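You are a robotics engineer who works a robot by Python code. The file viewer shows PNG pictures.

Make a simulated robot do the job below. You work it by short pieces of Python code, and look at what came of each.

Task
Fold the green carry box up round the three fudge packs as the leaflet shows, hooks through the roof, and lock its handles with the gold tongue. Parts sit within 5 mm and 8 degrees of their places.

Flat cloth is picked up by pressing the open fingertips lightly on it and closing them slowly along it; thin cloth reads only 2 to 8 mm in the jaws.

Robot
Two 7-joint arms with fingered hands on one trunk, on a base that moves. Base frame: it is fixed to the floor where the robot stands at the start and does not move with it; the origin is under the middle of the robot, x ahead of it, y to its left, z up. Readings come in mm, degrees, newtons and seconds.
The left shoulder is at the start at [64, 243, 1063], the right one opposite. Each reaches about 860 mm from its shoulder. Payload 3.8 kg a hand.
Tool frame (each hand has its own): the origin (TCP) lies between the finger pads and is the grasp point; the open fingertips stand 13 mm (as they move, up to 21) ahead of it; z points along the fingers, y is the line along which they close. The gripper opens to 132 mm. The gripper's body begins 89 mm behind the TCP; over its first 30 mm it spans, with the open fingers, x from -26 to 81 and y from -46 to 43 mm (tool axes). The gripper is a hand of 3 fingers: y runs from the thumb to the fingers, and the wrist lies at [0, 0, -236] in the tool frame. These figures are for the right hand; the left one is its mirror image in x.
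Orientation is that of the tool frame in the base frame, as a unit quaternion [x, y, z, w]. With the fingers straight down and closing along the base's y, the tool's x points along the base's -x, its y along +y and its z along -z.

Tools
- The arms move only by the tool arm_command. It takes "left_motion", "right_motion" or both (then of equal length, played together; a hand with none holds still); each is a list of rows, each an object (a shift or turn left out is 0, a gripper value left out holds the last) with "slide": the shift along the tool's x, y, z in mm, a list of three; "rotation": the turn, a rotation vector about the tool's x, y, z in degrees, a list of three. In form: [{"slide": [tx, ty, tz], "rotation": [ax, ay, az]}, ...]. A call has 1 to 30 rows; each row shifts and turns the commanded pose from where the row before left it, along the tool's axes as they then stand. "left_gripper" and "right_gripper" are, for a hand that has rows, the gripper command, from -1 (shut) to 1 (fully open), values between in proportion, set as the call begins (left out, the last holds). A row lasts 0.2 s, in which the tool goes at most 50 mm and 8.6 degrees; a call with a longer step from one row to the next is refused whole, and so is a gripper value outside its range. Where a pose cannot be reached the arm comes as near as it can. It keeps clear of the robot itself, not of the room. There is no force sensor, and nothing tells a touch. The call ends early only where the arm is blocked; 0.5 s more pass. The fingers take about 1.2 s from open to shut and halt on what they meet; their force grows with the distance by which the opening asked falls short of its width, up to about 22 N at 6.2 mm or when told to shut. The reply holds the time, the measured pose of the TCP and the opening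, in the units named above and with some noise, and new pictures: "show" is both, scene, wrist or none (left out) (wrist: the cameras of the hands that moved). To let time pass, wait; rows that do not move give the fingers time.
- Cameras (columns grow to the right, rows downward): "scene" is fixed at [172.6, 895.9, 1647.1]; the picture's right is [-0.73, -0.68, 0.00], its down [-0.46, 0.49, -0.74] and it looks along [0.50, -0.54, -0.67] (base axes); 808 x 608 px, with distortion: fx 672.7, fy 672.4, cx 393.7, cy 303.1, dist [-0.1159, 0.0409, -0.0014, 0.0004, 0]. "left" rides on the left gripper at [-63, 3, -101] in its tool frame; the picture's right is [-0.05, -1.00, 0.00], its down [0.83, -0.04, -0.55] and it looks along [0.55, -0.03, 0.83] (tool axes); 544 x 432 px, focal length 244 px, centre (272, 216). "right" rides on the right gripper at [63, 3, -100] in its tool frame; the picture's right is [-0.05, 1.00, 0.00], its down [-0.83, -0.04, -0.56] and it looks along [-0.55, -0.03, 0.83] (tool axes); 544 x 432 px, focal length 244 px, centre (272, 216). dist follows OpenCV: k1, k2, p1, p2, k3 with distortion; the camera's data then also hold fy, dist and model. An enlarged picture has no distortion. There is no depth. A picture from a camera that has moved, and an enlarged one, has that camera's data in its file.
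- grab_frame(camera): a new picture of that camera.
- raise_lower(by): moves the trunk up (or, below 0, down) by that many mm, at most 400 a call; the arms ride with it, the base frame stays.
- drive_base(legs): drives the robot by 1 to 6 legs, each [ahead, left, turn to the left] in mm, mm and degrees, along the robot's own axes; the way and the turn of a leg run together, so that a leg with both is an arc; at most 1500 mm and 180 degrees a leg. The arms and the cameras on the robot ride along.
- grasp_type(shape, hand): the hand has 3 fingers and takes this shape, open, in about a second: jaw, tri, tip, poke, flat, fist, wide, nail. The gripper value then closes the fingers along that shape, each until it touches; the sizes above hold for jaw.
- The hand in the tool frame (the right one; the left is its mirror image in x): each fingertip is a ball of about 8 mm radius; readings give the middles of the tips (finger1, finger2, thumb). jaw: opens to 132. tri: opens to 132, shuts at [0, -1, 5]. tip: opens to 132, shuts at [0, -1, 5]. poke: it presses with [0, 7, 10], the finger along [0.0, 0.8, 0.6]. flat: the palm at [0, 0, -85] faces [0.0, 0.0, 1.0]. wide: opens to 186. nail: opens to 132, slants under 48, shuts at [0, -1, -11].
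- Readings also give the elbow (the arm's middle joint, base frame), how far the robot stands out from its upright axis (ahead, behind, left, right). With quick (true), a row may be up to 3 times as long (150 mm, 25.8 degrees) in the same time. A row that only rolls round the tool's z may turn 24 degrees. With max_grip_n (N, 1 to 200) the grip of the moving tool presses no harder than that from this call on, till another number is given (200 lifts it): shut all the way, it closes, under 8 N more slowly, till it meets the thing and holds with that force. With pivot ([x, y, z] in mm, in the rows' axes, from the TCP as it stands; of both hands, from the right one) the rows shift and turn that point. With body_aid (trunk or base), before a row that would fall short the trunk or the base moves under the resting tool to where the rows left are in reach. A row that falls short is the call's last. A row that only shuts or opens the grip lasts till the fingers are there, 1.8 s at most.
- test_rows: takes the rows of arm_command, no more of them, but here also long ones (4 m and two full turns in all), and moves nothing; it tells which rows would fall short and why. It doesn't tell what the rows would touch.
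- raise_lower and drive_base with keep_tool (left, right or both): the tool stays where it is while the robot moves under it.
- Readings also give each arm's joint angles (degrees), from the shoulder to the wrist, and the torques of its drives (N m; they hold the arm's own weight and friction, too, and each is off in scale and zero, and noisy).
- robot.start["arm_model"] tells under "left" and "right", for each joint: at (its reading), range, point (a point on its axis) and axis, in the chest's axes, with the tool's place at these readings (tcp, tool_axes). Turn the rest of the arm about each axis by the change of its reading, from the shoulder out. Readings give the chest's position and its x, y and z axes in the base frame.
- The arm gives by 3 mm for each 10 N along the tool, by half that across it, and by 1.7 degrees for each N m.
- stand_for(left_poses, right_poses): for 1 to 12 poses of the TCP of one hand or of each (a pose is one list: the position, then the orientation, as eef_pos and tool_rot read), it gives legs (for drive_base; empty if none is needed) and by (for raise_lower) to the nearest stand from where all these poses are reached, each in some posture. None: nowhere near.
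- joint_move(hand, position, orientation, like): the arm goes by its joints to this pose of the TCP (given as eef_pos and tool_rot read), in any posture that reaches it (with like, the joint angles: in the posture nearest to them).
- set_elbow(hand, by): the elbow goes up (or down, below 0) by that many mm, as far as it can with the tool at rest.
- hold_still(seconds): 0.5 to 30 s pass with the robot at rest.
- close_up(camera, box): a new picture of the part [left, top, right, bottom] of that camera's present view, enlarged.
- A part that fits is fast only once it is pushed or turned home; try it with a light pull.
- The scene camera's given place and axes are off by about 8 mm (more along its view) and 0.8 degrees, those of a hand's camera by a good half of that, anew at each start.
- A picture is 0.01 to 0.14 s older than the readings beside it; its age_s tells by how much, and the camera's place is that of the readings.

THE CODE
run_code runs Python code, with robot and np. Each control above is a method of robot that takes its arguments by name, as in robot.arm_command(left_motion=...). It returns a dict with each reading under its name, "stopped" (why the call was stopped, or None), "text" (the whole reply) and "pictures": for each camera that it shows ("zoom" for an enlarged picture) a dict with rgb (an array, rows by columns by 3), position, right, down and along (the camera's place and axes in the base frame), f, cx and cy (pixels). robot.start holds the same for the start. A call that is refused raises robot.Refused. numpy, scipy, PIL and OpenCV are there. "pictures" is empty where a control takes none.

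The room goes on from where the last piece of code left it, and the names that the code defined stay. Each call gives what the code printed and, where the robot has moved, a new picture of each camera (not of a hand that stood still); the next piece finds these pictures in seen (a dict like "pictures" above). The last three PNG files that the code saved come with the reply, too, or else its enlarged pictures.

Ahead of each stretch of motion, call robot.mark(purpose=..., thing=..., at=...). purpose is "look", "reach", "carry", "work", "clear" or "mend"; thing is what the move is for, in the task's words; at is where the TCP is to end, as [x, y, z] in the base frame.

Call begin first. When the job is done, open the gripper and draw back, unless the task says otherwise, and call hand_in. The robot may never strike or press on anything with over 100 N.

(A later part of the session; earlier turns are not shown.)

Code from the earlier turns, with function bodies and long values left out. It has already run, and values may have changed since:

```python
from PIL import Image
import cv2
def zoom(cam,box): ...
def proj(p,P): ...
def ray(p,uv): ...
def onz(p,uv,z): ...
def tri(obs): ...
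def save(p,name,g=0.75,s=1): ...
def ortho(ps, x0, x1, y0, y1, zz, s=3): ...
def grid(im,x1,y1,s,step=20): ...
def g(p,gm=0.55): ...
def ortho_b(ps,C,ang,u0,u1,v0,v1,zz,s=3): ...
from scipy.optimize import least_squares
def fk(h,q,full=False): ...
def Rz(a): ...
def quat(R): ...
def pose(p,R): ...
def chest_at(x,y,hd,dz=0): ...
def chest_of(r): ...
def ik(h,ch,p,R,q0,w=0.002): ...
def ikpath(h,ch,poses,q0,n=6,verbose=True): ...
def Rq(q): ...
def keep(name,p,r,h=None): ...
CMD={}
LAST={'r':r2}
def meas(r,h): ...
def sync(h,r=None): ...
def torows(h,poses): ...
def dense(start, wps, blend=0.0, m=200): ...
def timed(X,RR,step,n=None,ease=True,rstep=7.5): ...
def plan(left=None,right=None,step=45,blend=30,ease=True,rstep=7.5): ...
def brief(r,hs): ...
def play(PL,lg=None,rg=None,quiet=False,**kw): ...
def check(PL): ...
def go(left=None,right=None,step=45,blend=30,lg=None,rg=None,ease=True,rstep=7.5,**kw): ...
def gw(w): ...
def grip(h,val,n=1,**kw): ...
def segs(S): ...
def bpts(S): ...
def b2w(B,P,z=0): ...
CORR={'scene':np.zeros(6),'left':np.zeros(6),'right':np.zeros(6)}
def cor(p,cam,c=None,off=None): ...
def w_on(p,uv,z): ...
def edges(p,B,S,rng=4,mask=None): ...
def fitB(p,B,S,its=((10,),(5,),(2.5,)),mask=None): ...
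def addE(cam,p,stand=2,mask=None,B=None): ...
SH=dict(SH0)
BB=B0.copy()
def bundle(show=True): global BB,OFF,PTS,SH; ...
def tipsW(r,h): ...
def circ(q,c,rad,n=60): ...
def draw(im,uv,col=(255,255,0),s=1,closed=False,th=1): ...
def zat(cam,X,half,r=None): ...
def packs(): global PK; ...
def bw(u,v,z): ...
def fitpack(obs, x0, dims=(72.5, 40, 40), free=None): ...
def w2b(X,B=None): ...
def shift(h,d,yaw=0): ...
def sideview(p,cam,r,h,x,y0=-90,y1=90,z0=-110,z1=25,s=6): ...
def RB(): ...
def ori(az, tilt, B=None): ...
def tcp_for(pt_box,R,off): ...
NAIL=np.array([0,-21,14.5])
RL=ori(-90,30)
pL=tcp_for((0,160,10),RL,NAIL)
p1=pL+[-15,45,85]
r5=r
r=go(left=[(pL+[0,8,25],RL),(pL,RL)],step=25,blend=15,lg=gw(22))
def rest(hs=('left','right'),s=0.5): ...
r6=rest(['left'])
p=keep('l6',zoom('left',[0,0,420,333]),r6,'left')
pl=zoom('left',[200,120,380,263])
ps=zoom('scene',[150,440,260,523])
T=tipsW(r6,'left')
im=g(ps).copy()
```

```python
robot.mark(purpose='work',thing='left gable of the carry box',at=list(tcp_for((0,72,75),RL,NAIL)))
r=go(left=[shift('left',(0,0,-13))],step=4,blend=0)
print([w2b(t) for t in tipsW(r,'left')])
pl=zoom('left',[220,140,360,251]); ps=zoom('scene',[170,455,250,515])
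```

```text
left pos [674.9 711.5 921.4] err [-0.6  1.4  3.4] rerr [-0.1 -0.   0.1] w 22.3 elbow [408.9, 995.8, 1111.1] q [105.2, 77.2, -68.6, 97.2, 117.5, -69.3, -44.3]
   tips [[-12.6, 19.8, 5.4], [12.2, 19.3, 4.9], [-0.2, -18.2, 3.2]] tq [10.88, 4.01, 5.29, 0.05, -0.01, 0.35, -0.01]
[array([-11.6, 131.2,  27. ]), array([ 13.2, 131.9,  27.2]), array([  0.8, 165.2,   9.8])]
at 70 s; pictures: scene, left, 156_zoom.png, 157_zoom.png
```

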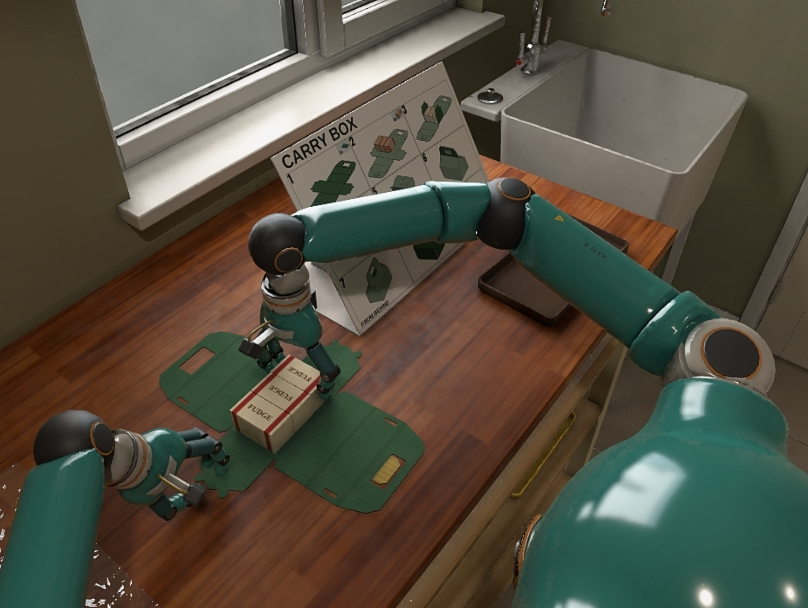

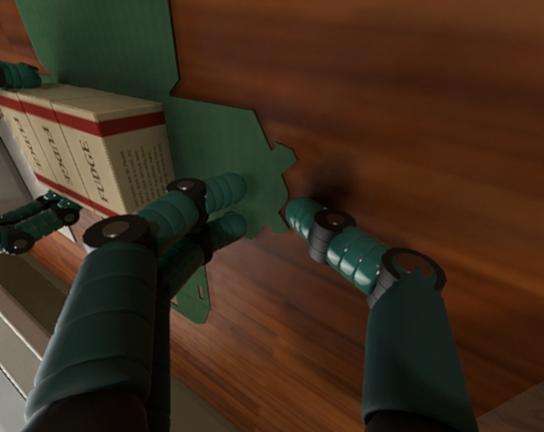

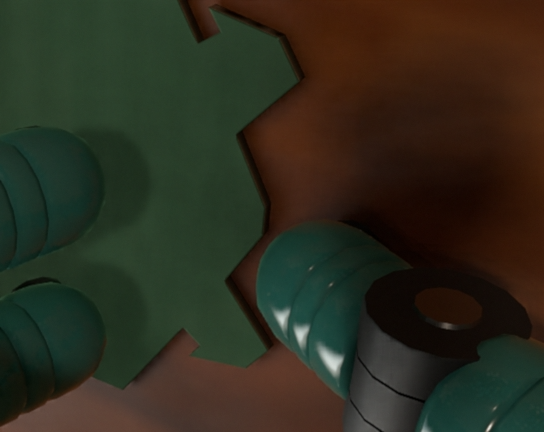

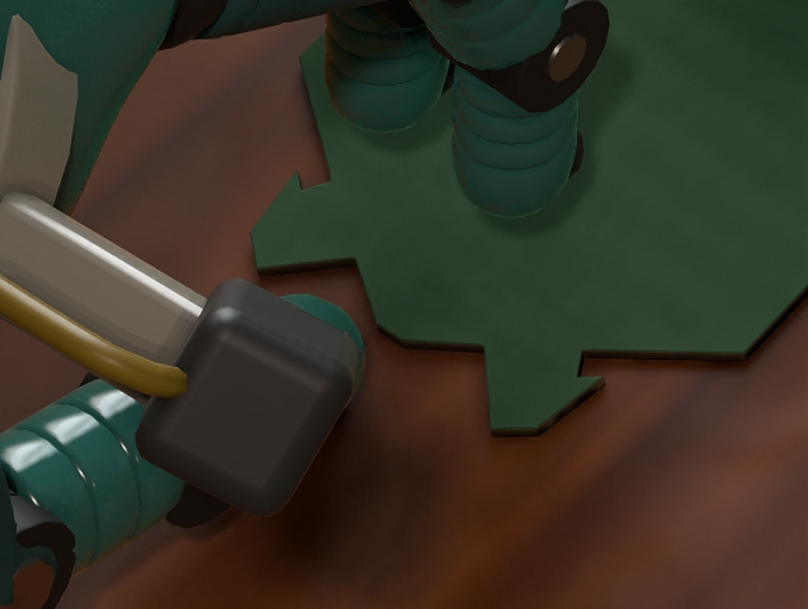

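```python
r=go(left=[shift('left',(0,-16,0))],step=3,blend=0)
print([w2b(t) for t in tipsW(r,'left')])
pl=zoom('left',[220,140,360,251]); ps=zoom('scene',[180,445,260,505])
```

```text
left pos [677.7 699.  925.3] err [-0.4  4.7  7.3] rerr [ 0.4 -0.5  0.1] w 23.4 elbow [417.3, 989.9, 1113.4] q [106.2, 75.5, -68.5, 97.4, 116.1, -69.3, -41.8]
   tips [[-12.6, 19.8, 5.4], [12.2, 19.3, 4.9], [0.9, -22.3, 3.9]] tq [8.32, -0.36, 2.67, 2.04, 0.65, 0.37, 0.0]
[array([-10.9, 118.4,  30.6]), array([ 13.9, 119.1,  31. ]), array([  2.8, 155.7,  11.2])]
at 72 s; pictures: scene, left, 160_zoom.png, 161_zoom.png
```

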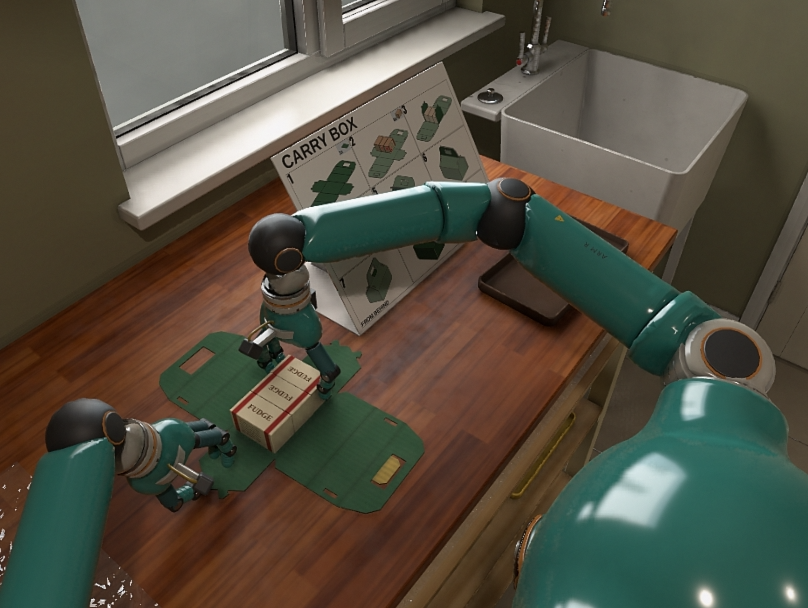

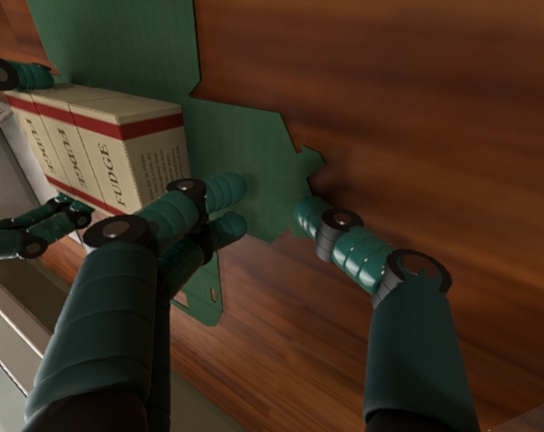

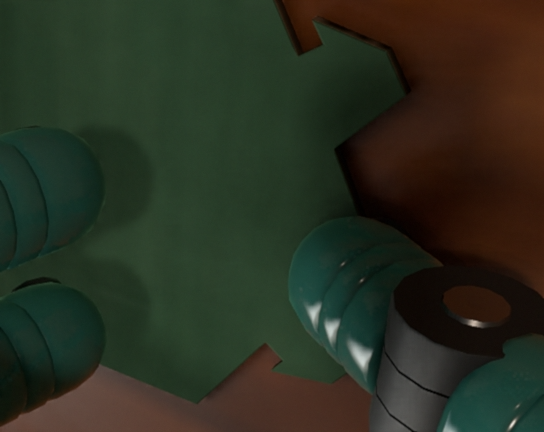

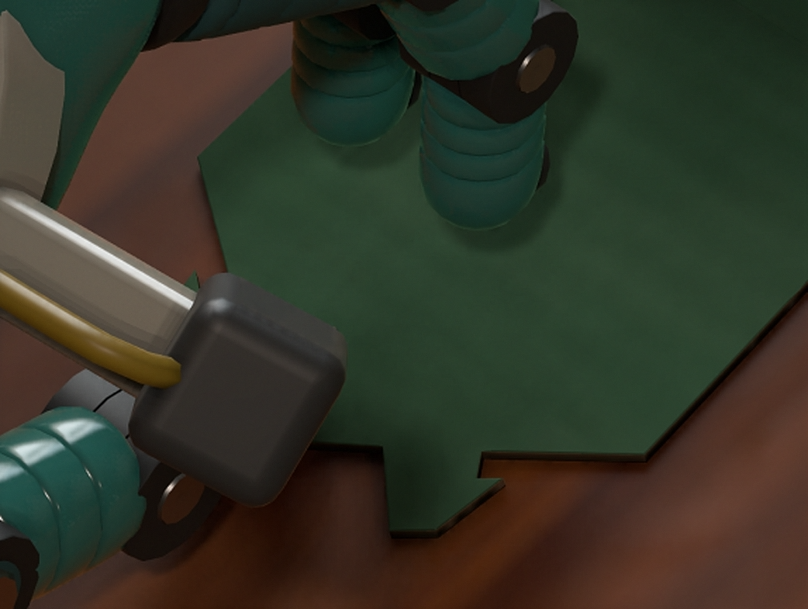

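```python
def force(h,r,r0,pt=None):
    cp,cR=chest_of(r); q=np.array(r[h+'_joint angles']); J=[]
    P0,A0=fk(h,q); off=np.zeros(3) if pt is None else np.array(pt,float)
    for i in range(7):
        d=np.zeros(7);d[i]=0.1; P,A=fk(h,q+d); J.append(cR@((P+A@off)-(P0+A0@off))/np.radians(0.1)/1000)
    J=np.array(J); dt=np.array(r[h+'_joint torques'])-np.array(r0[h+'_joint torques']); w=np.array([1,1,1.5,2,4,4,4])
    F=np.linalg.lstsq(J*w[:,None],-dt*w,rcond=None)[0]; return F@RB()
print('force on the hand (u,v,z)',force('left',r,r6,NAIL))
qs=cor(ps,'scene')
for uv in [(392,530),(437,530),(645,454),(198,157)]: print(w2b(onz(qs,uv,BB[2])))
ps2=zoom('scene',[295,385,430,520]); print(fitB(cor(ps2,'scene'),BB,SH,its=((3,),(2.5,))),BB)
ql=cor(pl,'left')
print(tri([(qs,(392,530)),(ql,(406,92))]),tri([(qs,(437,530)),(ql,(389,50))]))
pr=zoom('right',[170,0,390,175]); 
```

```text
force on the hand (u,v,z) [ 0.9  8.1 13.9]
[-21.7 153.9   0. ]
[-26.6 150.7   0. ]
[-41.3 127.6   0. ]
[ 41.1 127.6   0. ]
(array([698.2, 562.3, 899.7,   9.2]), 106, np.float64(0.0627340855408382)) [698.1 562.2 899.7   9.2]
(array([655.8, 709.6, 893.7]), [np.float64(0.2), np.float64(0.2)]) (array([651.3, 705.6, 893.9]), [np.float64(0.2), np.float64(0.2)])
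at 72 s; pictures: 163_zoom.png, 164_zoom.png
```

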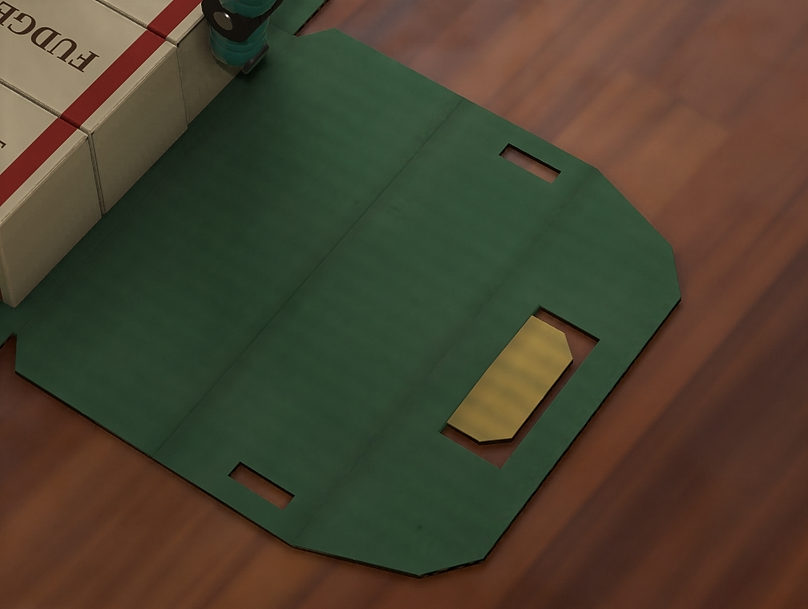

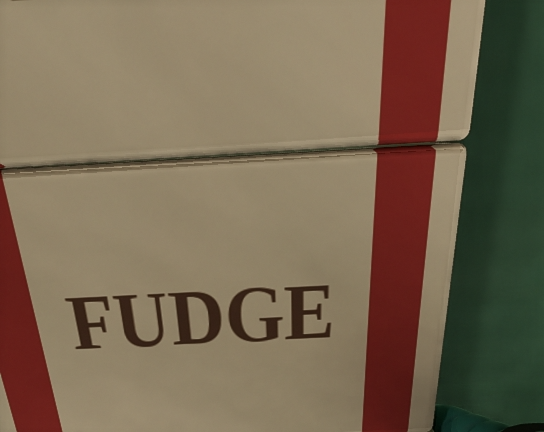

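```python
r=go(left=[shift('left',(0,0,2.6))],step=1.0,blend=0)
print([w2b(t) for t in tipsW(r,'left')],force('left',r,r6,NAIL))
pl=zoom('left',[220,140,360,251]); ps=zoom('scene',[180,445,260,505])
```

```text
left pos [677.7 698.9 925.8] err [-0.4  4.6  5.2] rerr [ 0.4 -0.2  0. ] w 22.3 elbow [417.3, 989.9, 1113.4] q [106.3, 75.5, -68.5, 97.3, 116.3, -69.5, -42.0]
   tips [[-12.6, 19.8, 5.4], [12.2, 19.3, 4.9], [0.1, -22.3, 5.7]] tq [9.76, 1.2, 5.01, 0.78, 0.56, 0.66, -0.07]
[array([-10.9, 118.3,  31.2]), array([ 13.9, 119. ,  31.5]), array([  1.9, 154.7,  10.1])] [-0.3  6.2  8.6]
at 73 s; pictures: scene, 166_zoom.png, 167_zoom.png
```

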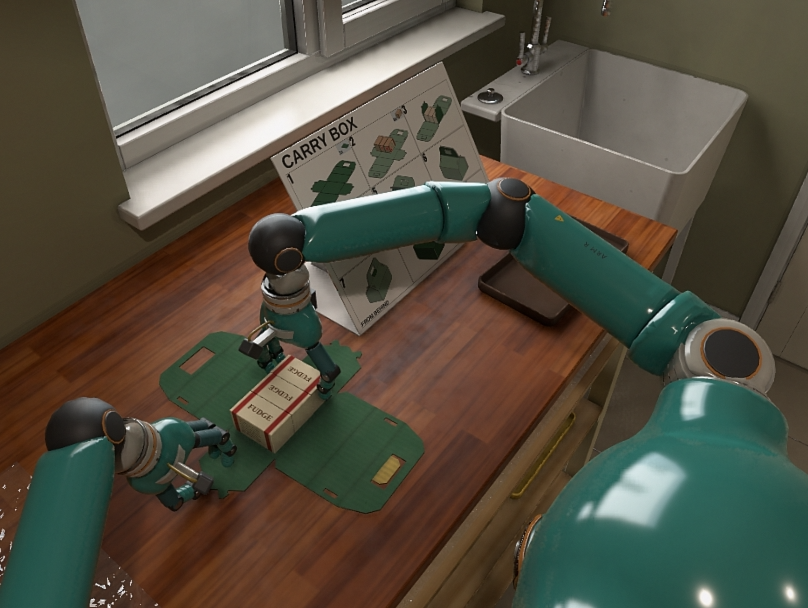

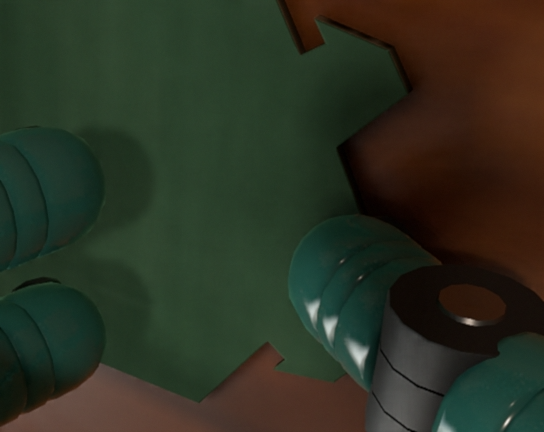

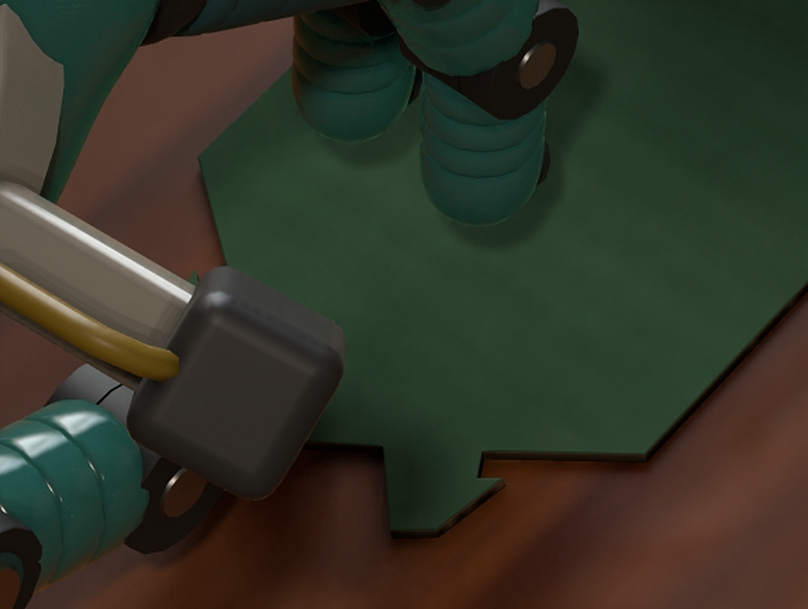

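```python
r=go(left=[shift('left',(0,0,5.0))],step=1.0,blend=0,ease=False)
print([w2b(t) for t in tipsW(r,'left')],force('left',r,r6,NAIL))
pl=zoom('left',[220,140,360,251]); ps=zoom('scene',[180,445,260,505])
```

```text
left pos [678.2 696.3 925.8] err [0.1 2.  0.2] rerr [ 0.2  0.1 -0.1] w 23.7 elbow [419.0, 989.1, 1112.6] q [106.3, 75.3, -68.3, 97.2, 116.4, -69.7, -41.9]
   tips [[-12.6, 19.8, 5.4], [12.2, 19.3, 4.9], [0.3, -22.4, 3.3]] tq [13.77, 2.65, 8.0, 0.82, 1.05, 1.06, 0.04]
[array([-10.8, 115.7,  31.3]), array([ 14. , 116.3,  31.4]), array([  2.2, 153.3,  12.2])] [0.6 5.3 0.3]
at 74 s; pictures: scene, 170_zoom.png, 171_zoom.png
```

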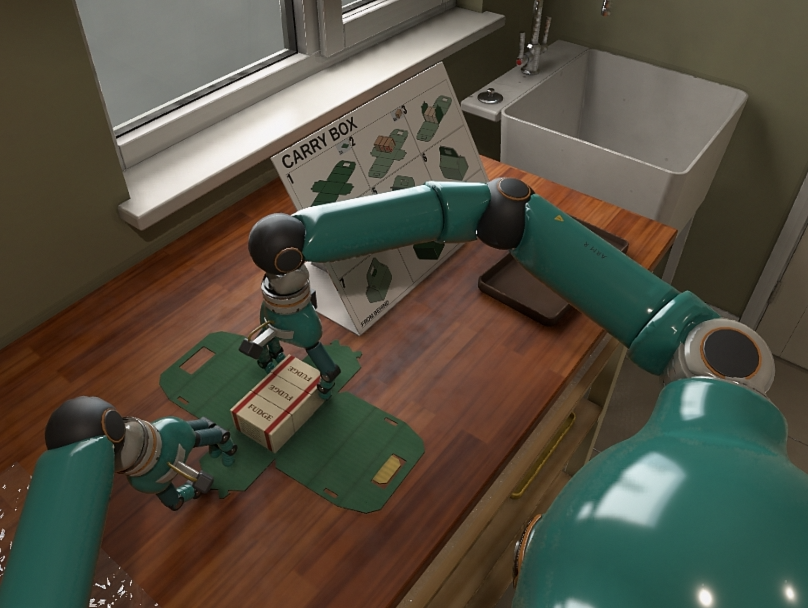

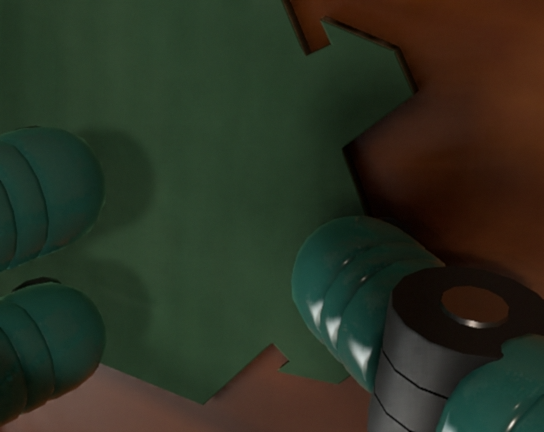

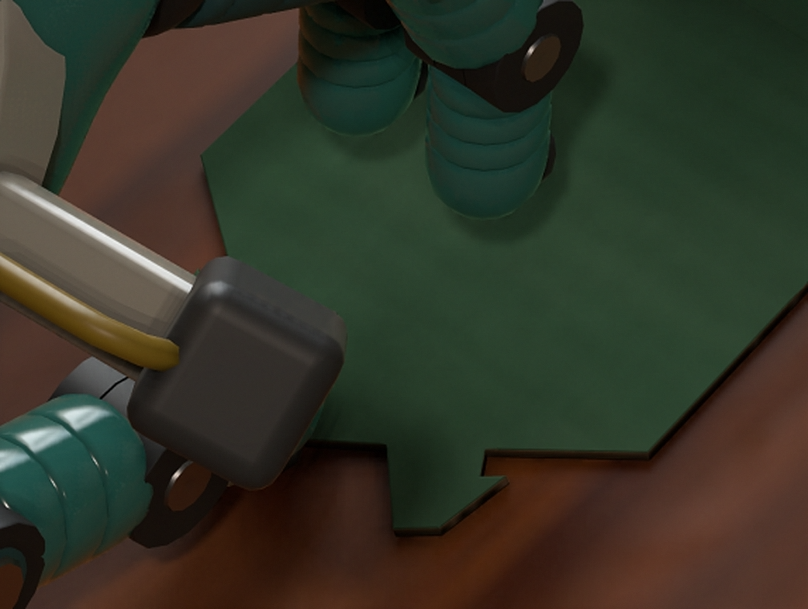

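```python
pc0=CMD['left'][0].copy()
def arcL(a,rad=83,rad0=83): 
    a=np.radians(a); return pc0+RB()@np.array([0,rad*np.cos(a)-rad0,rad*np.sin(a)])
r=play({'left':[(arcL(a),RL) for a in (0.7,1.7,3,5,7.5,10,13,16,18.5,20)]})
print([w2b(t) for t in tipsW(r,'left')],force('left',r,r6,NAIL))
pl=zoom('left',[180,100,400,275]); ps=zoom('scene',[170,425,290,515])
```

```text
left pos [676.8 689.3 955. ] err [-2.1 -0.1  1. ] rerr [ 0.  -0.1 -0.1] w 22.4 elbow [422.5, 985.4, 1126.1] q [108.4, 74.7, -67.6, 96.4, 117.7, -71.8, -40.5]
   tips [[-12.6, 19.8, 5.4], [12.2, 19.3, 4.9], [-0.4, -20.5, 4.0]] tq [13.49, 4.24, 7.31, -0.75, 0.33, 0.32, -0.08]
[array([-13.3, 109. ,  60.5]), array([ 11.5, 109.6,  60.8]), array([ -1. , 144.6,  41.6])] [-0.2  0.5 -0.1]
at 76 s; pictures: scene, left, 174_zoom.png, 175_zoom.png
```

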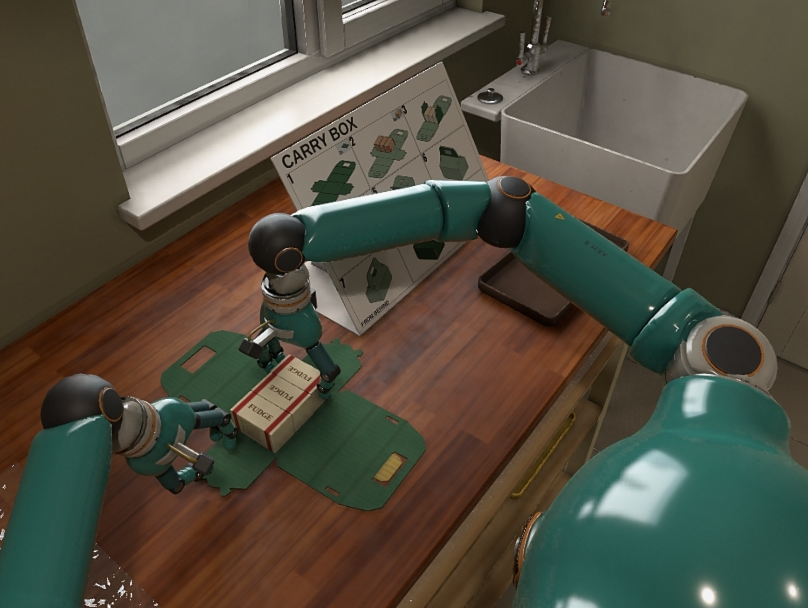

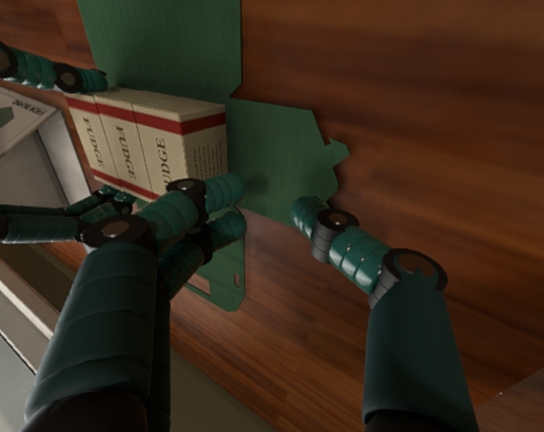

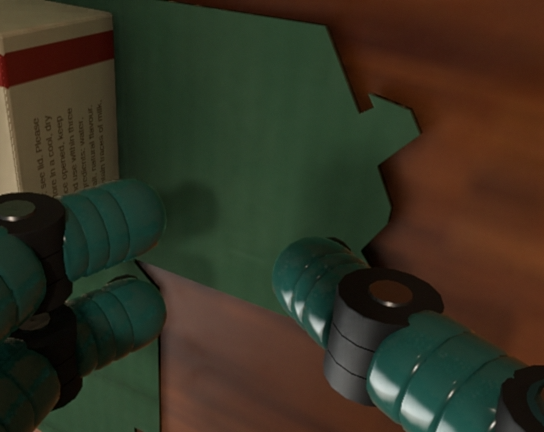

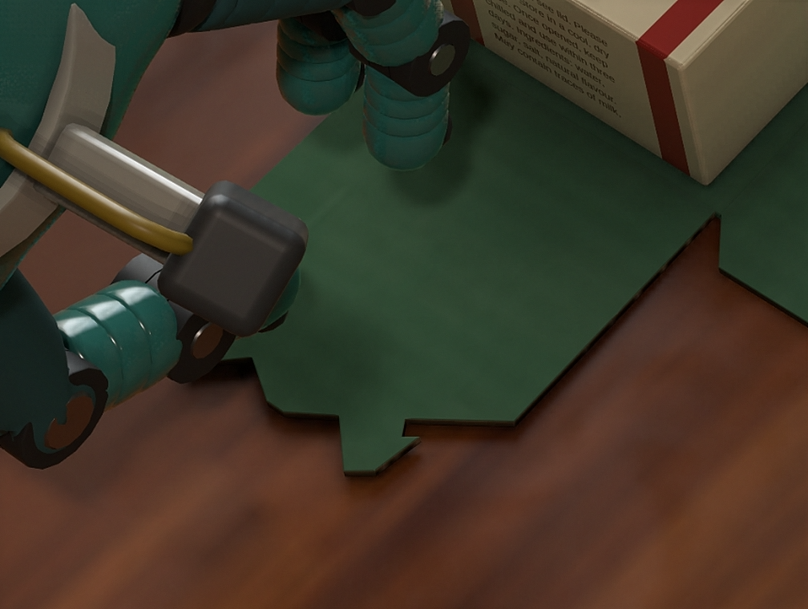

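```python
ps2=zoom('scene',[295,385,430,520]); ps3=zoom('scene',[150,320,285,421])
B1=fitB(cor(ps2,'scene'),BB,SH,mask=lambda P:P[0]<-50); print(B1,fitB(cor(ps3,'scene'),BB,SH,mask=lambda P:P[0]>80))
B1=B1[0]
qs=cor(ps,'scene')
for uv in [(345,471),(377,471),(515,420),(718,213),(720,269)]: print(w2b(onz(qs,uv,BB[2]),B1))
ps4=zoom('scene',[225,340,355,460]); save(ps4,'a.png')
rest(['right'])
```

```text
(array([698.7, 559. , 899.7,   9.4]), 102, np.float64(0.05313168638818411)) (array([698.9, 558.5, 899.7,   9.5]), 66, np.float64(0.11554175616911572))
[-20.8 153.4   0. ]
[-26. 150.   0.]
[-40.7 126.8   0. ]
[-42.3  68.4   0. ]
[-51.4  78.4   0. ]
right pos [706.5 521.6 932.6] err [ 0.1 -1.5  1.1] rerr [ 0.1  0.1 -0.2] w 66.6 elbow [571.9, 255.4, 1139.8] q [122.4, 40.4, -75.4, 76.6, 99.4, -94.3, 59.7]
   tips [[11.5, 39.9, 5.5], [-12.7, 40.3, 4.8], [-0.3, -45.2, 3.8]] tq [15.14, 3.54, 5.15, -0.78, 0.31, 0.26, 0.08]
at 77 s; pictures: scene, a.png
```

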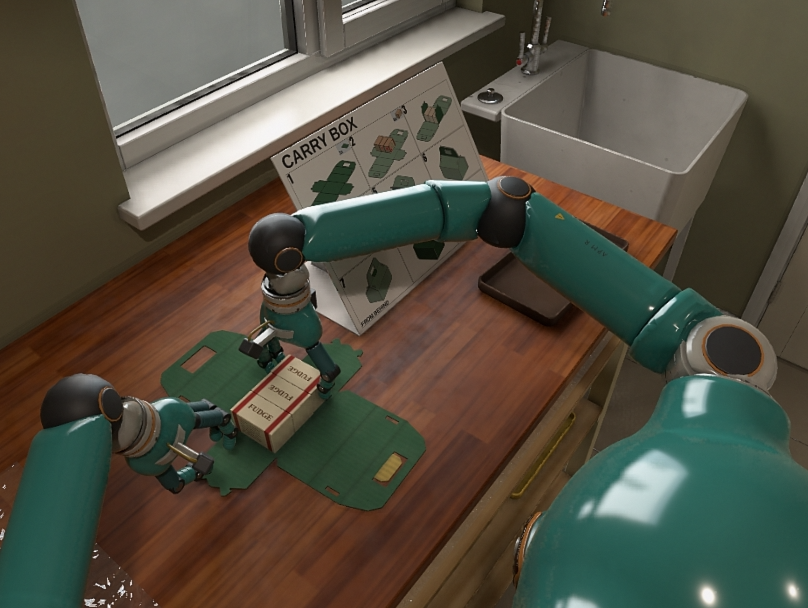

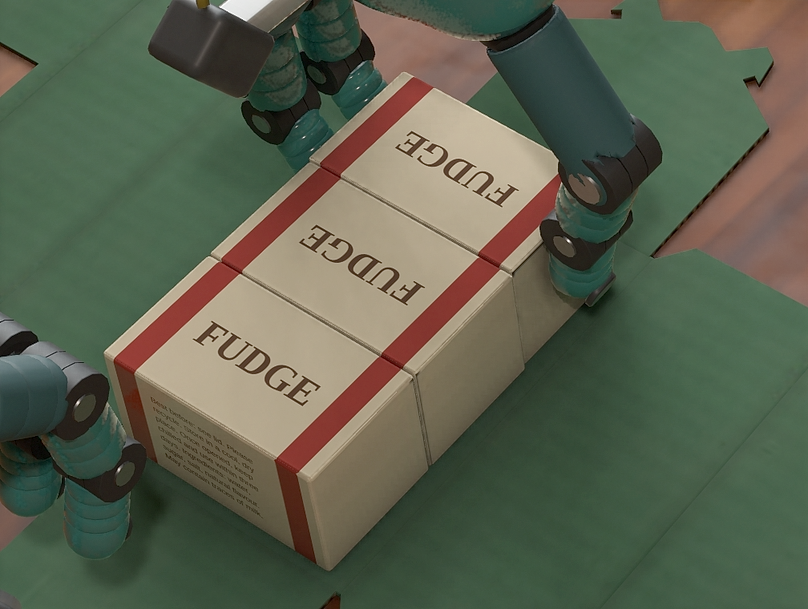

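```python
BB=np.array([698.8,558.8,899.7,9.45])
robot.mark(purpose='mend',thing='third fudge pack',at=list(CMD['right'][0]))
r=go(right=[shift('right',(0,-3.0,0.8)),shift('right',(0,-3.0,-2.5))],left=[(tcp_for((0,157,14),RL,NAIL),RL)],step=5,blend=0)
RL=ori(-90,30)
def Lnail(v,zc): p=tcp_for((0,v,0),RL,NAIL); p[2]=zc; return (p,RL)
robot.mark(purpose='work',thing='left gable of the carry box',at=list(tcp_for((0,72,75),RL,NAIL)))
ps_=[Lnail(157,z_) for z_ in (931,926,923,921,920.3)]+[Lnail(v,920.3) for v in (155,152,149,146,143.5,141.5,140.5)]
r=play({'left':ps_})
print([w2b(t) for t in tipsW(r,'left')],force('left',r,r6,NAIL)); brief(r,['right'])
pl=zoom('left',[220,140,360,251]); ps=zoom('scene',[180,445,260,505])
ps2=zoom('scene',[295,385,430,520]); B1=fitB(cor(ps2,'scene'),BB,SH,mask=lambda P:P[0]<-50); print(B1)
save(pl,'a.png',0.55);save(ps,'b.png',0.55)
```

```text
left pos [674.1 704.1 936.1] err [-0.7  1.2 -0.7] rerr [ 0.  -0.1 -0.1] w 22.4 elbow [411.5, 991.6, 1121.7] q [105.5, 76.4, -67.5, 97.2, 117.4, -70.5, -42.7]
   tips [[-12.6, 19.8, 5.4], [12.2, 19.3, 4.9], [-0.4, -20.5, 4.0]] tq [12.64, 5.09, 7.12, -0.09, 0.23, 0.42, -0.01]
right pos [705.7 519.8 931.9] err [-1.2 -0.4  2.9] rerr [ 0.2  0.1 -0.3] w 66.6 elbow [569.6, 252.7, 1141.6] q [122.2, 40.9, -75.3, 77.1, 99.3, -94.2, 59.8]
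   tips [[11.5, 39.9, 5.5], [-12.7, 40.3, 4.8], [-0.3, -45.2, 3.8]] tq [14.08, 3.17, 3.88, -1.42, 0.06, -0.26, 0.04]
left pos [676.5 692.  925.6] err [-1.   5.4  5.3] rerr [ 0.7 -0.1  0.3] w 23.5 elbow [418.5, 986.1, 1112.3] q [105.1, 74.4, -67.8, 97.7, 114.9, -69.2, -40.1]
   tips [[-12.6, 19.8, 5.4], [12.2, 19.3, 4.9], [-0.2, -23.1, 2.7]] tq [10.29, -0.46, 4.79, 1.21, 0.64, 1.52, -0.03]
[array([-12.6, 115.1,  30.8]), array([ 12.2, 115.9,  31.1]), array([ -0.4, 153.9,  12.2])] [-1.9 10.3 10.7]
right pos [704.9 519.5 931. ] err [-2.  -0.7  2. ] rerr [ 0.  -0.3 -0.3] w 66.7 elbow [569.6, 252.7, 1141.6] q [122.2, 40.9, -75.4, 77.2, 99.2, -94.2, 59.9]
   tips [[11.5, 39.9, 5.5], [-12.7, 40.3, 4.8], [-0.6, -44.3, 3.7]] tq [13.9, 2.41, 4.72, -0.49, 0.51, 0.46, -0.07]
(array([698.8, 557.9, 899.7,   9.3]), 102, np.float64(0.05722286121450537))
at 81 s; pictures: scene, left, a.png, b.png
```

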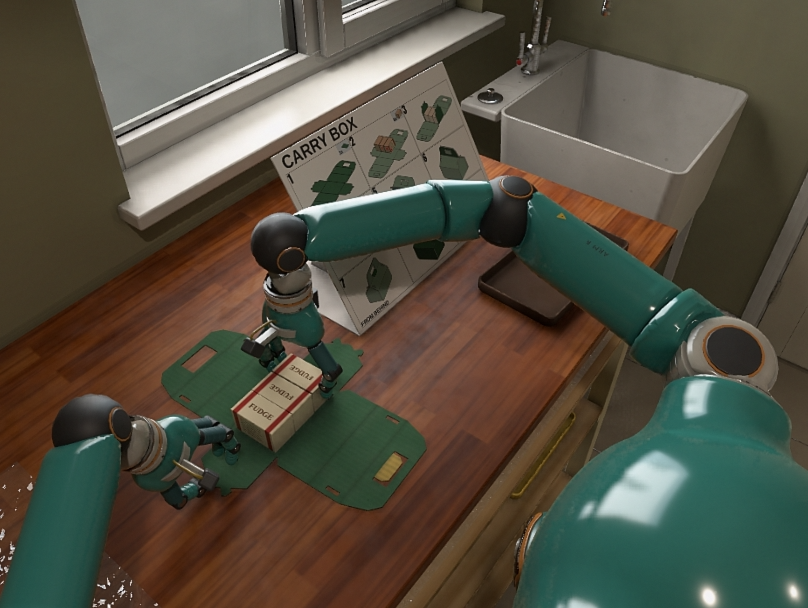

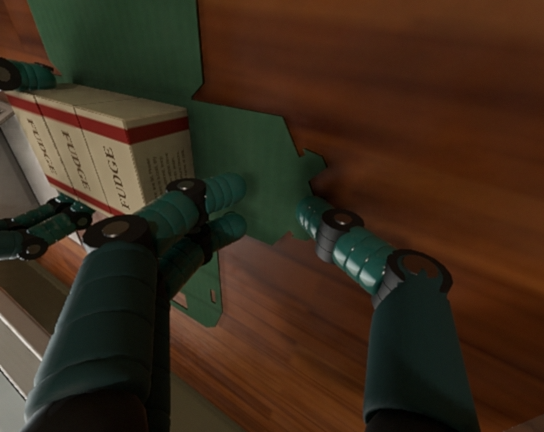

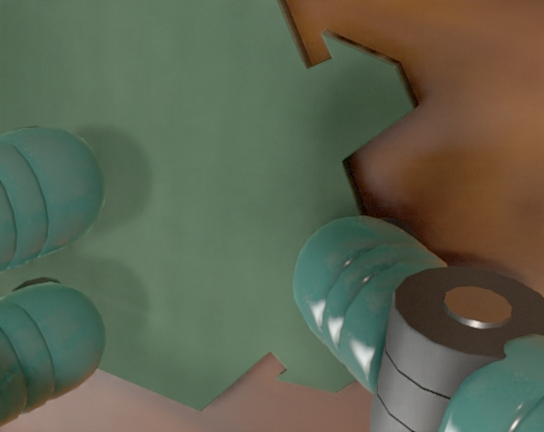

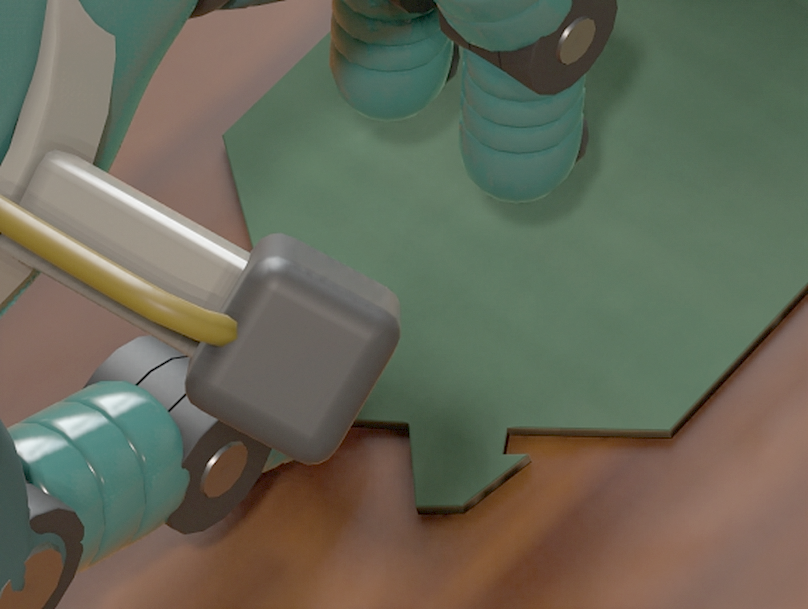

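```python
B1=B1[0] if isinstance(B1,tuple) else B1
qs=cor(ps,'scene')
for uv in [(419,507),(464,507),(670,429),(223,137)]: print(w2b(onz(qs,uv,BB[2]),B1))
rR0=dict(LAST['r'])
r=go(right=[shift('right',(0,0,-3.5))],step=2,blend=0)
print('right force change',force('right',r,rR0))
ps2=zoom('scene',[225,340,355,460]); save(ps2,'a.png')
```

```text
[-22.1 154.    0. ]
[-26.9 150.8   0. ]
[-41.3 127.4   0. ]
[ 40.8 127.8   0. ]
right pos [704.9 519.  930.7] err [-2.  -1.2  5.2] rerr [ 0.1 -0.4 -0.3] w 66.6 elbow [570.9, 254.5, 1139.5] q [122.0, 41.1, -75.3, 77.5, 99.1, -94.1, 60.0]
   tips [[12.0, 41.3, 4.8], [-12.7, 40.3, 4.8], [-0.6, -44.3, 3.7]] tq [11.21, 2.28, 2.65, -0.16, 0.47, 0.39, -0.05]
right force change [0.  0.5 5.6]
at 82 s; pictures: scene, a.png
```

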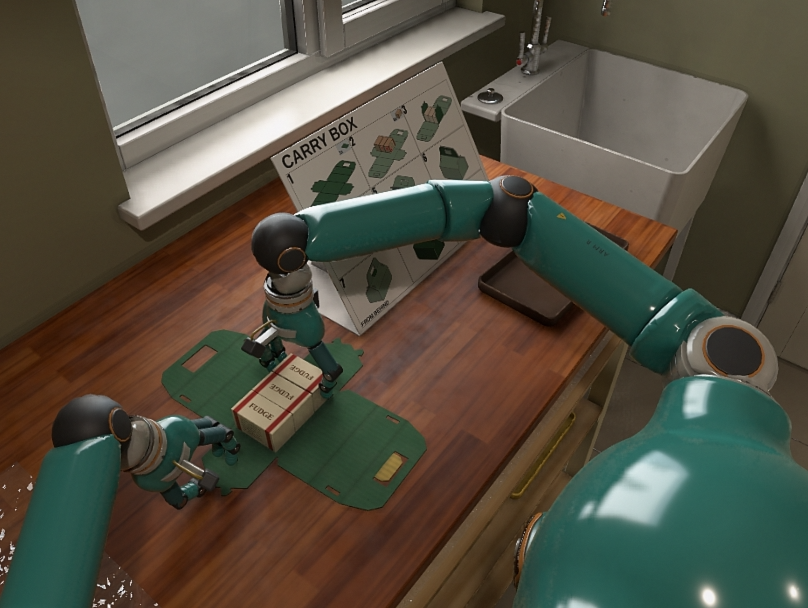

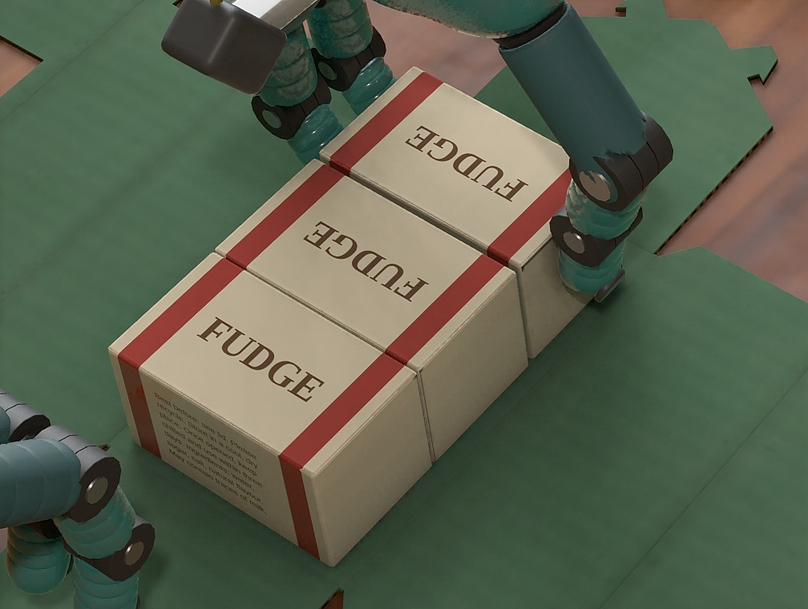

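```python
CC=np.array([[1.33,-0.25],[-0.6,0.7]])
def Larc(a,F0,rad=83.1,hv=67.7):
    a=np.radians(a); e=np.array([np.cos(a),np.sin(a)]); n=np.array([hv,922.5])+rad*e-CC@(F0*e); return Lnail(n[0],n[1])
ps_=[Lnail(141,923),Larc(0,7)]+[Larc(a,7) for a in (1.5,3.5,6,9,13,17,21,25,29,32.5,35)]
r=play({'left':ps_})
print([w2b(t) for t in tipsW(r,'left')],force('left',r,r6,NAIL))
pl=zoom('left',[160,80,420,286]); ps=zoom('scene',[170,405,300,503])
```

```text
left pos [678.2 678.2 973.1] err [-1.2  2.8  2.3] rerr [ 0.2 -0.2  0.3] w 22.2 elbow [429.8, 979.0, 1133.5] q [111.9, 73.5, -67.7, 95.7, 117.7, -73.4, -37.5]
   tips [[-12.6, 19.8, 5.4], [12.2, 19.3, 4.9], [0.0, -19.3, 4.4]] tq [12.52, 0.16, 6.16, 0.76, 1.04, 1.09, 0.03]
[array([-13.2, 101.2,  78.5]), array([ 11.6, 102.1,  78.8]), array([ -0.7, 135.7,  60. ])] [0.2 7.7 5.1]
at 85 s; pictures: scene, left, 192_zoom.png, 193_zoom.png
```

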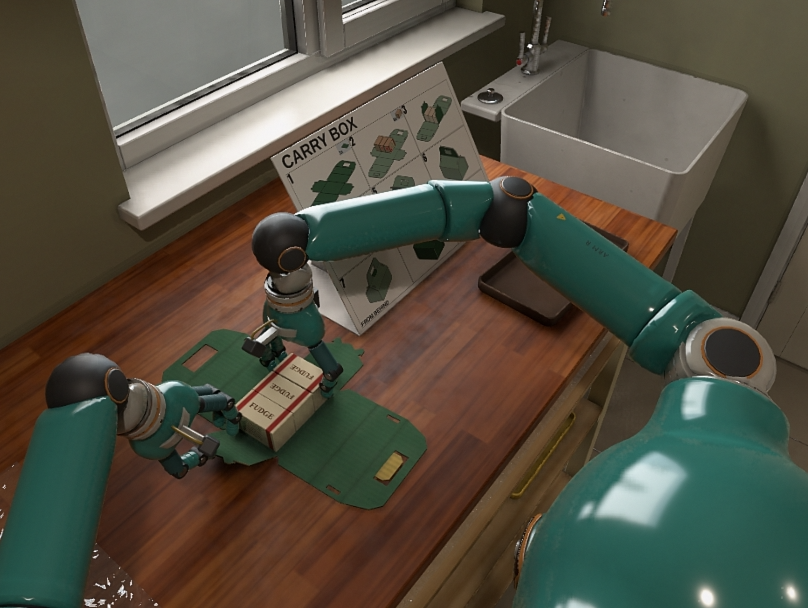

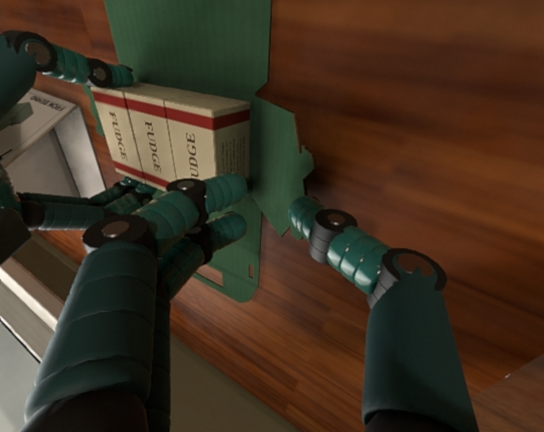

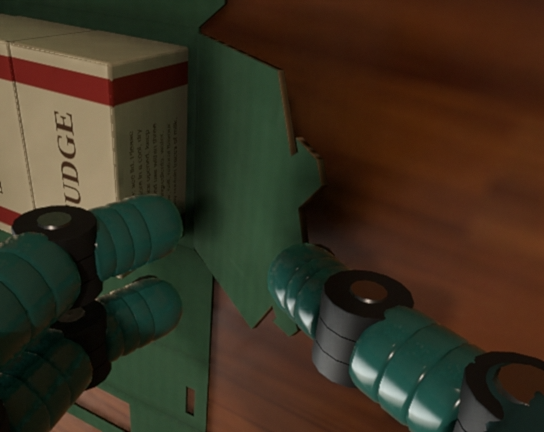

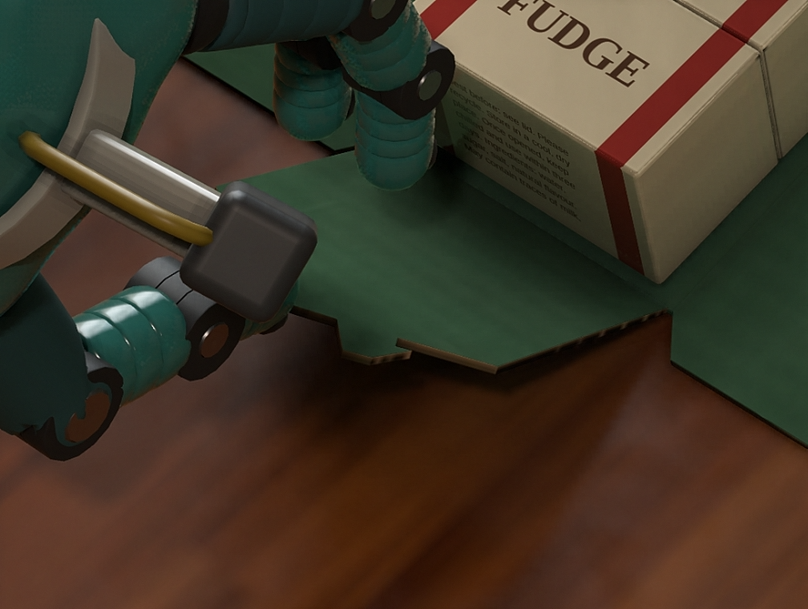

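```python
ps_=[Larc(a,f) for a,f in ((37,6.5),(41,6),(46,5.5),(51,5),(56,4.5),(61,4),(66,4),(70,4),(72,4))]
r=play({'left':ps_})
print([w2b(t) for t in tipsW(r,'left')],force('left',r,r6,NAIL))
pl=zoom('left',[160,80,420,286]); ps=zoom('scene',[180,385,310,483])
```

```text
left pos [ 685.3  640.5 1001. ] err [-0.1  1.1  1.4] rerr [-0.1 -0.2  0.1] w 22.8 elbow [450.8, 954.9, 1140.4] q [115.7, 68.2, -66.7, 93.0, 117.2, -75.4, -32.9]
   tips [[-12.6, 19.8, 5.4], [12.2, 19.3, 4.9], [-0.3, -20.0, 4.1]] tq [13.78, 3.51, 6.8, -1.03, 0.13, 0.44, -0.08]
[array([-12.5,  63. , 106.5]), array([ 12.3,  63.7, 106.8]), array([-0.2, 98. , 87.7])] [-1.1  1.1  0.9]
at 88 s; pictures: scene, left, 196_zoom.png, 197_zoom.png
```

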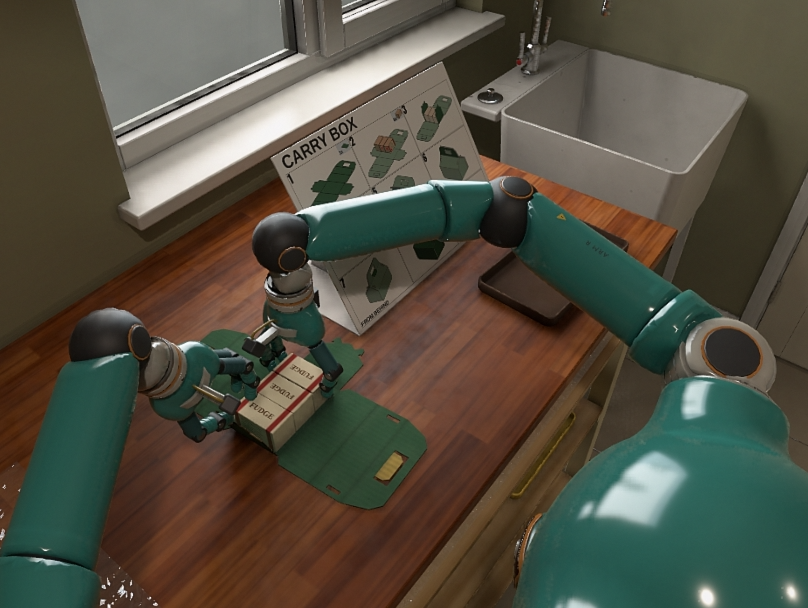

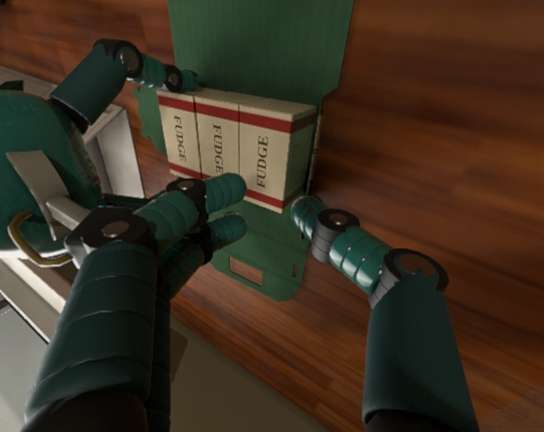

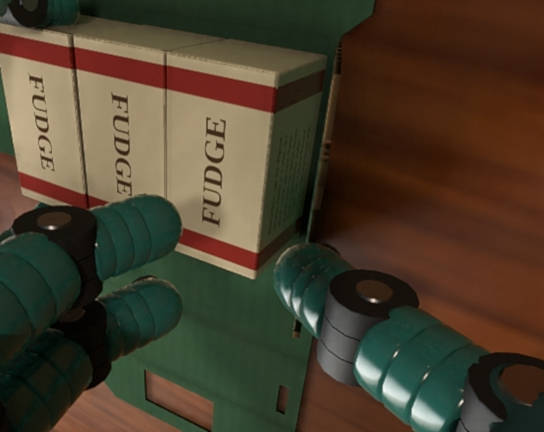

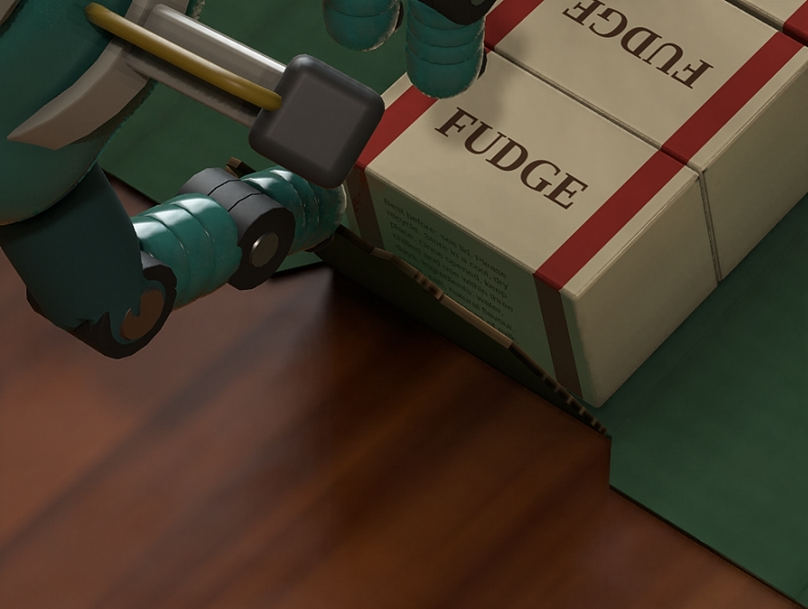

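```python
HV=68.6;HU=42.9;LW=60.2;LR=50.6;LH=47.4;HZ=-0.8
GP=[(41.4,0),(41.4,59.3),(23.4,71.0),(25.5,74.2),(28.4,72.7),(26.4,82.7),(21.5,86.0),(12,77.6),(2.2,83.1)]
GP=np.array(GP+[(-a,b) for a,b in GP[::-1]])
def gable3(side,ang,pts=GP,off=0):
    a=np.radians(ang); pts=np.atleast_2d(pts)
    return np.stack([pts[:,0],side*(HV+pts[:,1]*np.cos(a)+off*np.sin(a)),HZ+pts[:,1]*np.sin(a)-off*np.cos(a)],1)
def chain(side,angs):
    # absolute angles of wall, roof, handle from the outward flat direction; gives hinge points (u,z) and directions
    p=np.array([HU,HZ]); out=[]
    for L,a in zip((LW,LR,LH),angs):
        d=np.array([np.cos(np.radians(a)),np.sin(np.radians(a))]); out.append((p.copy(),d)); p=p+L*d
    return out
def side3(side,angs,k,pts,off=0):
    p,d=chain(side,angs)[k]; pts=np.atleast_2d(np.array(pts,float)); n=np.array([d[1],-d[0]]); X=p+pts[:,1:2]*d+off*n
    return np.stack([side*X[:,0],pts[:,0],X[:,1]],1)
WP=[(68.6,0),(78.4,8.2),(78.4,LW),(-78.4,LW),(-78.4,8.2),(-68.6,0)]
RP=[(78.4,0),(78.4,LR),(-78.4,LR),(-78.4,0)]
SLOT=[(65.6,22.1),(71.5,22.1),(71.5,42.1),(65.6,42.1)]
HP=[(78.4,0),(66.3,35.3),(52.1,LH),(-52.1,LH),(-66.3,35.3),(-78.4,0)]
def WIN(side): 
    s0=7.6 if side>0 else 12.8
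    return [(26.3,s0),(26.3,35.4),(-26.3,35.4),(-26.3,s0)]
STATE=dict(gl=72,gr=0,far=[0,0,0],near=[0,0,0])
def model(S=None):
    S=S or STATE; L=[gable3(1,S['gl']),gable3(-1,S['gr'])]
    for sd,k in ((1,'far'),(-1,'near')):
        L+=[side3(sd,S[k],0,WP),side3(sd,S[k],1,RP),side3(sd,S[k],1,SLOT),side3(sd,S[k],1,np.array(SLOT)*[-1,1]),side3(sd,S[k],2,HP),side3(sd,S[k],2,WIN(sd))]
    return L
def over(p,cam,S=None,B=None,s=1,gm=0.55,tips=None):
    q=cor(p,cam); im=g(p,gm).copy()
    if s!=1: im=cv2.resize(im,None,fx=s,fy=s,interpolation=cv2.INTER_CUBIC)
    for P in model(S):
        W=b2w(BB if B is None else B,P)
        if ((W-q['position'])@q['along']).min()>15: draw(im,proj(q,W),s=s,closed=True)
    if tips is not None:
        for t in tips: draw(im,circ(q,t,8),(255,0,0),s=s)
    return im
def newB(box=(295,385,430,520),mask=lambda P:P[0]<-50):
    p=zoom('scene',list(box)); return fitB(cor(p,'scene'),BB,SH,mask=mask)
def gang(side,obs,B=None):
    # obs: (corrected pic,(u,s),uv)
    f=lambda a: np.concatenate([(proj(q,b2w(BB if B is None else B,gable3(side,a[0],[pt])))[0]-uv)*np.linalg.norm(BB[:3]-q['position'])/q['f'] for q,pt,uv in obs])
    s=least_squares(f,[70.]); return round(s.x[0],1),np.round(s.fun,1)
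b=newB(); print(b, newB((150,320,285,421),lambda P:P[0]>120)); BB=b[0]
qs=cor(ps,'scene'); print(gang(1,[(qs,(-41.4,59.3),(510,344)),(qs,(-21.5,86),(372,252)),(qs,(-41.4,0),(607,434))]))
Image.fromarray(over(ps,'scene')).save('a.png')
```

```text
(array([699.1, 556.4, 899.7,   9.4]), 102, np.float64(0.06619040993716632)) (array([699.8, 557.7, 899.7,   8.7]), 16, np.float64(0.07828657091030206))
(np.float64(70.1), array([-0.5,  0.7,  3.7,  1.9, -0.3,  0.1]))
at 88 s; pictures: a.png
```

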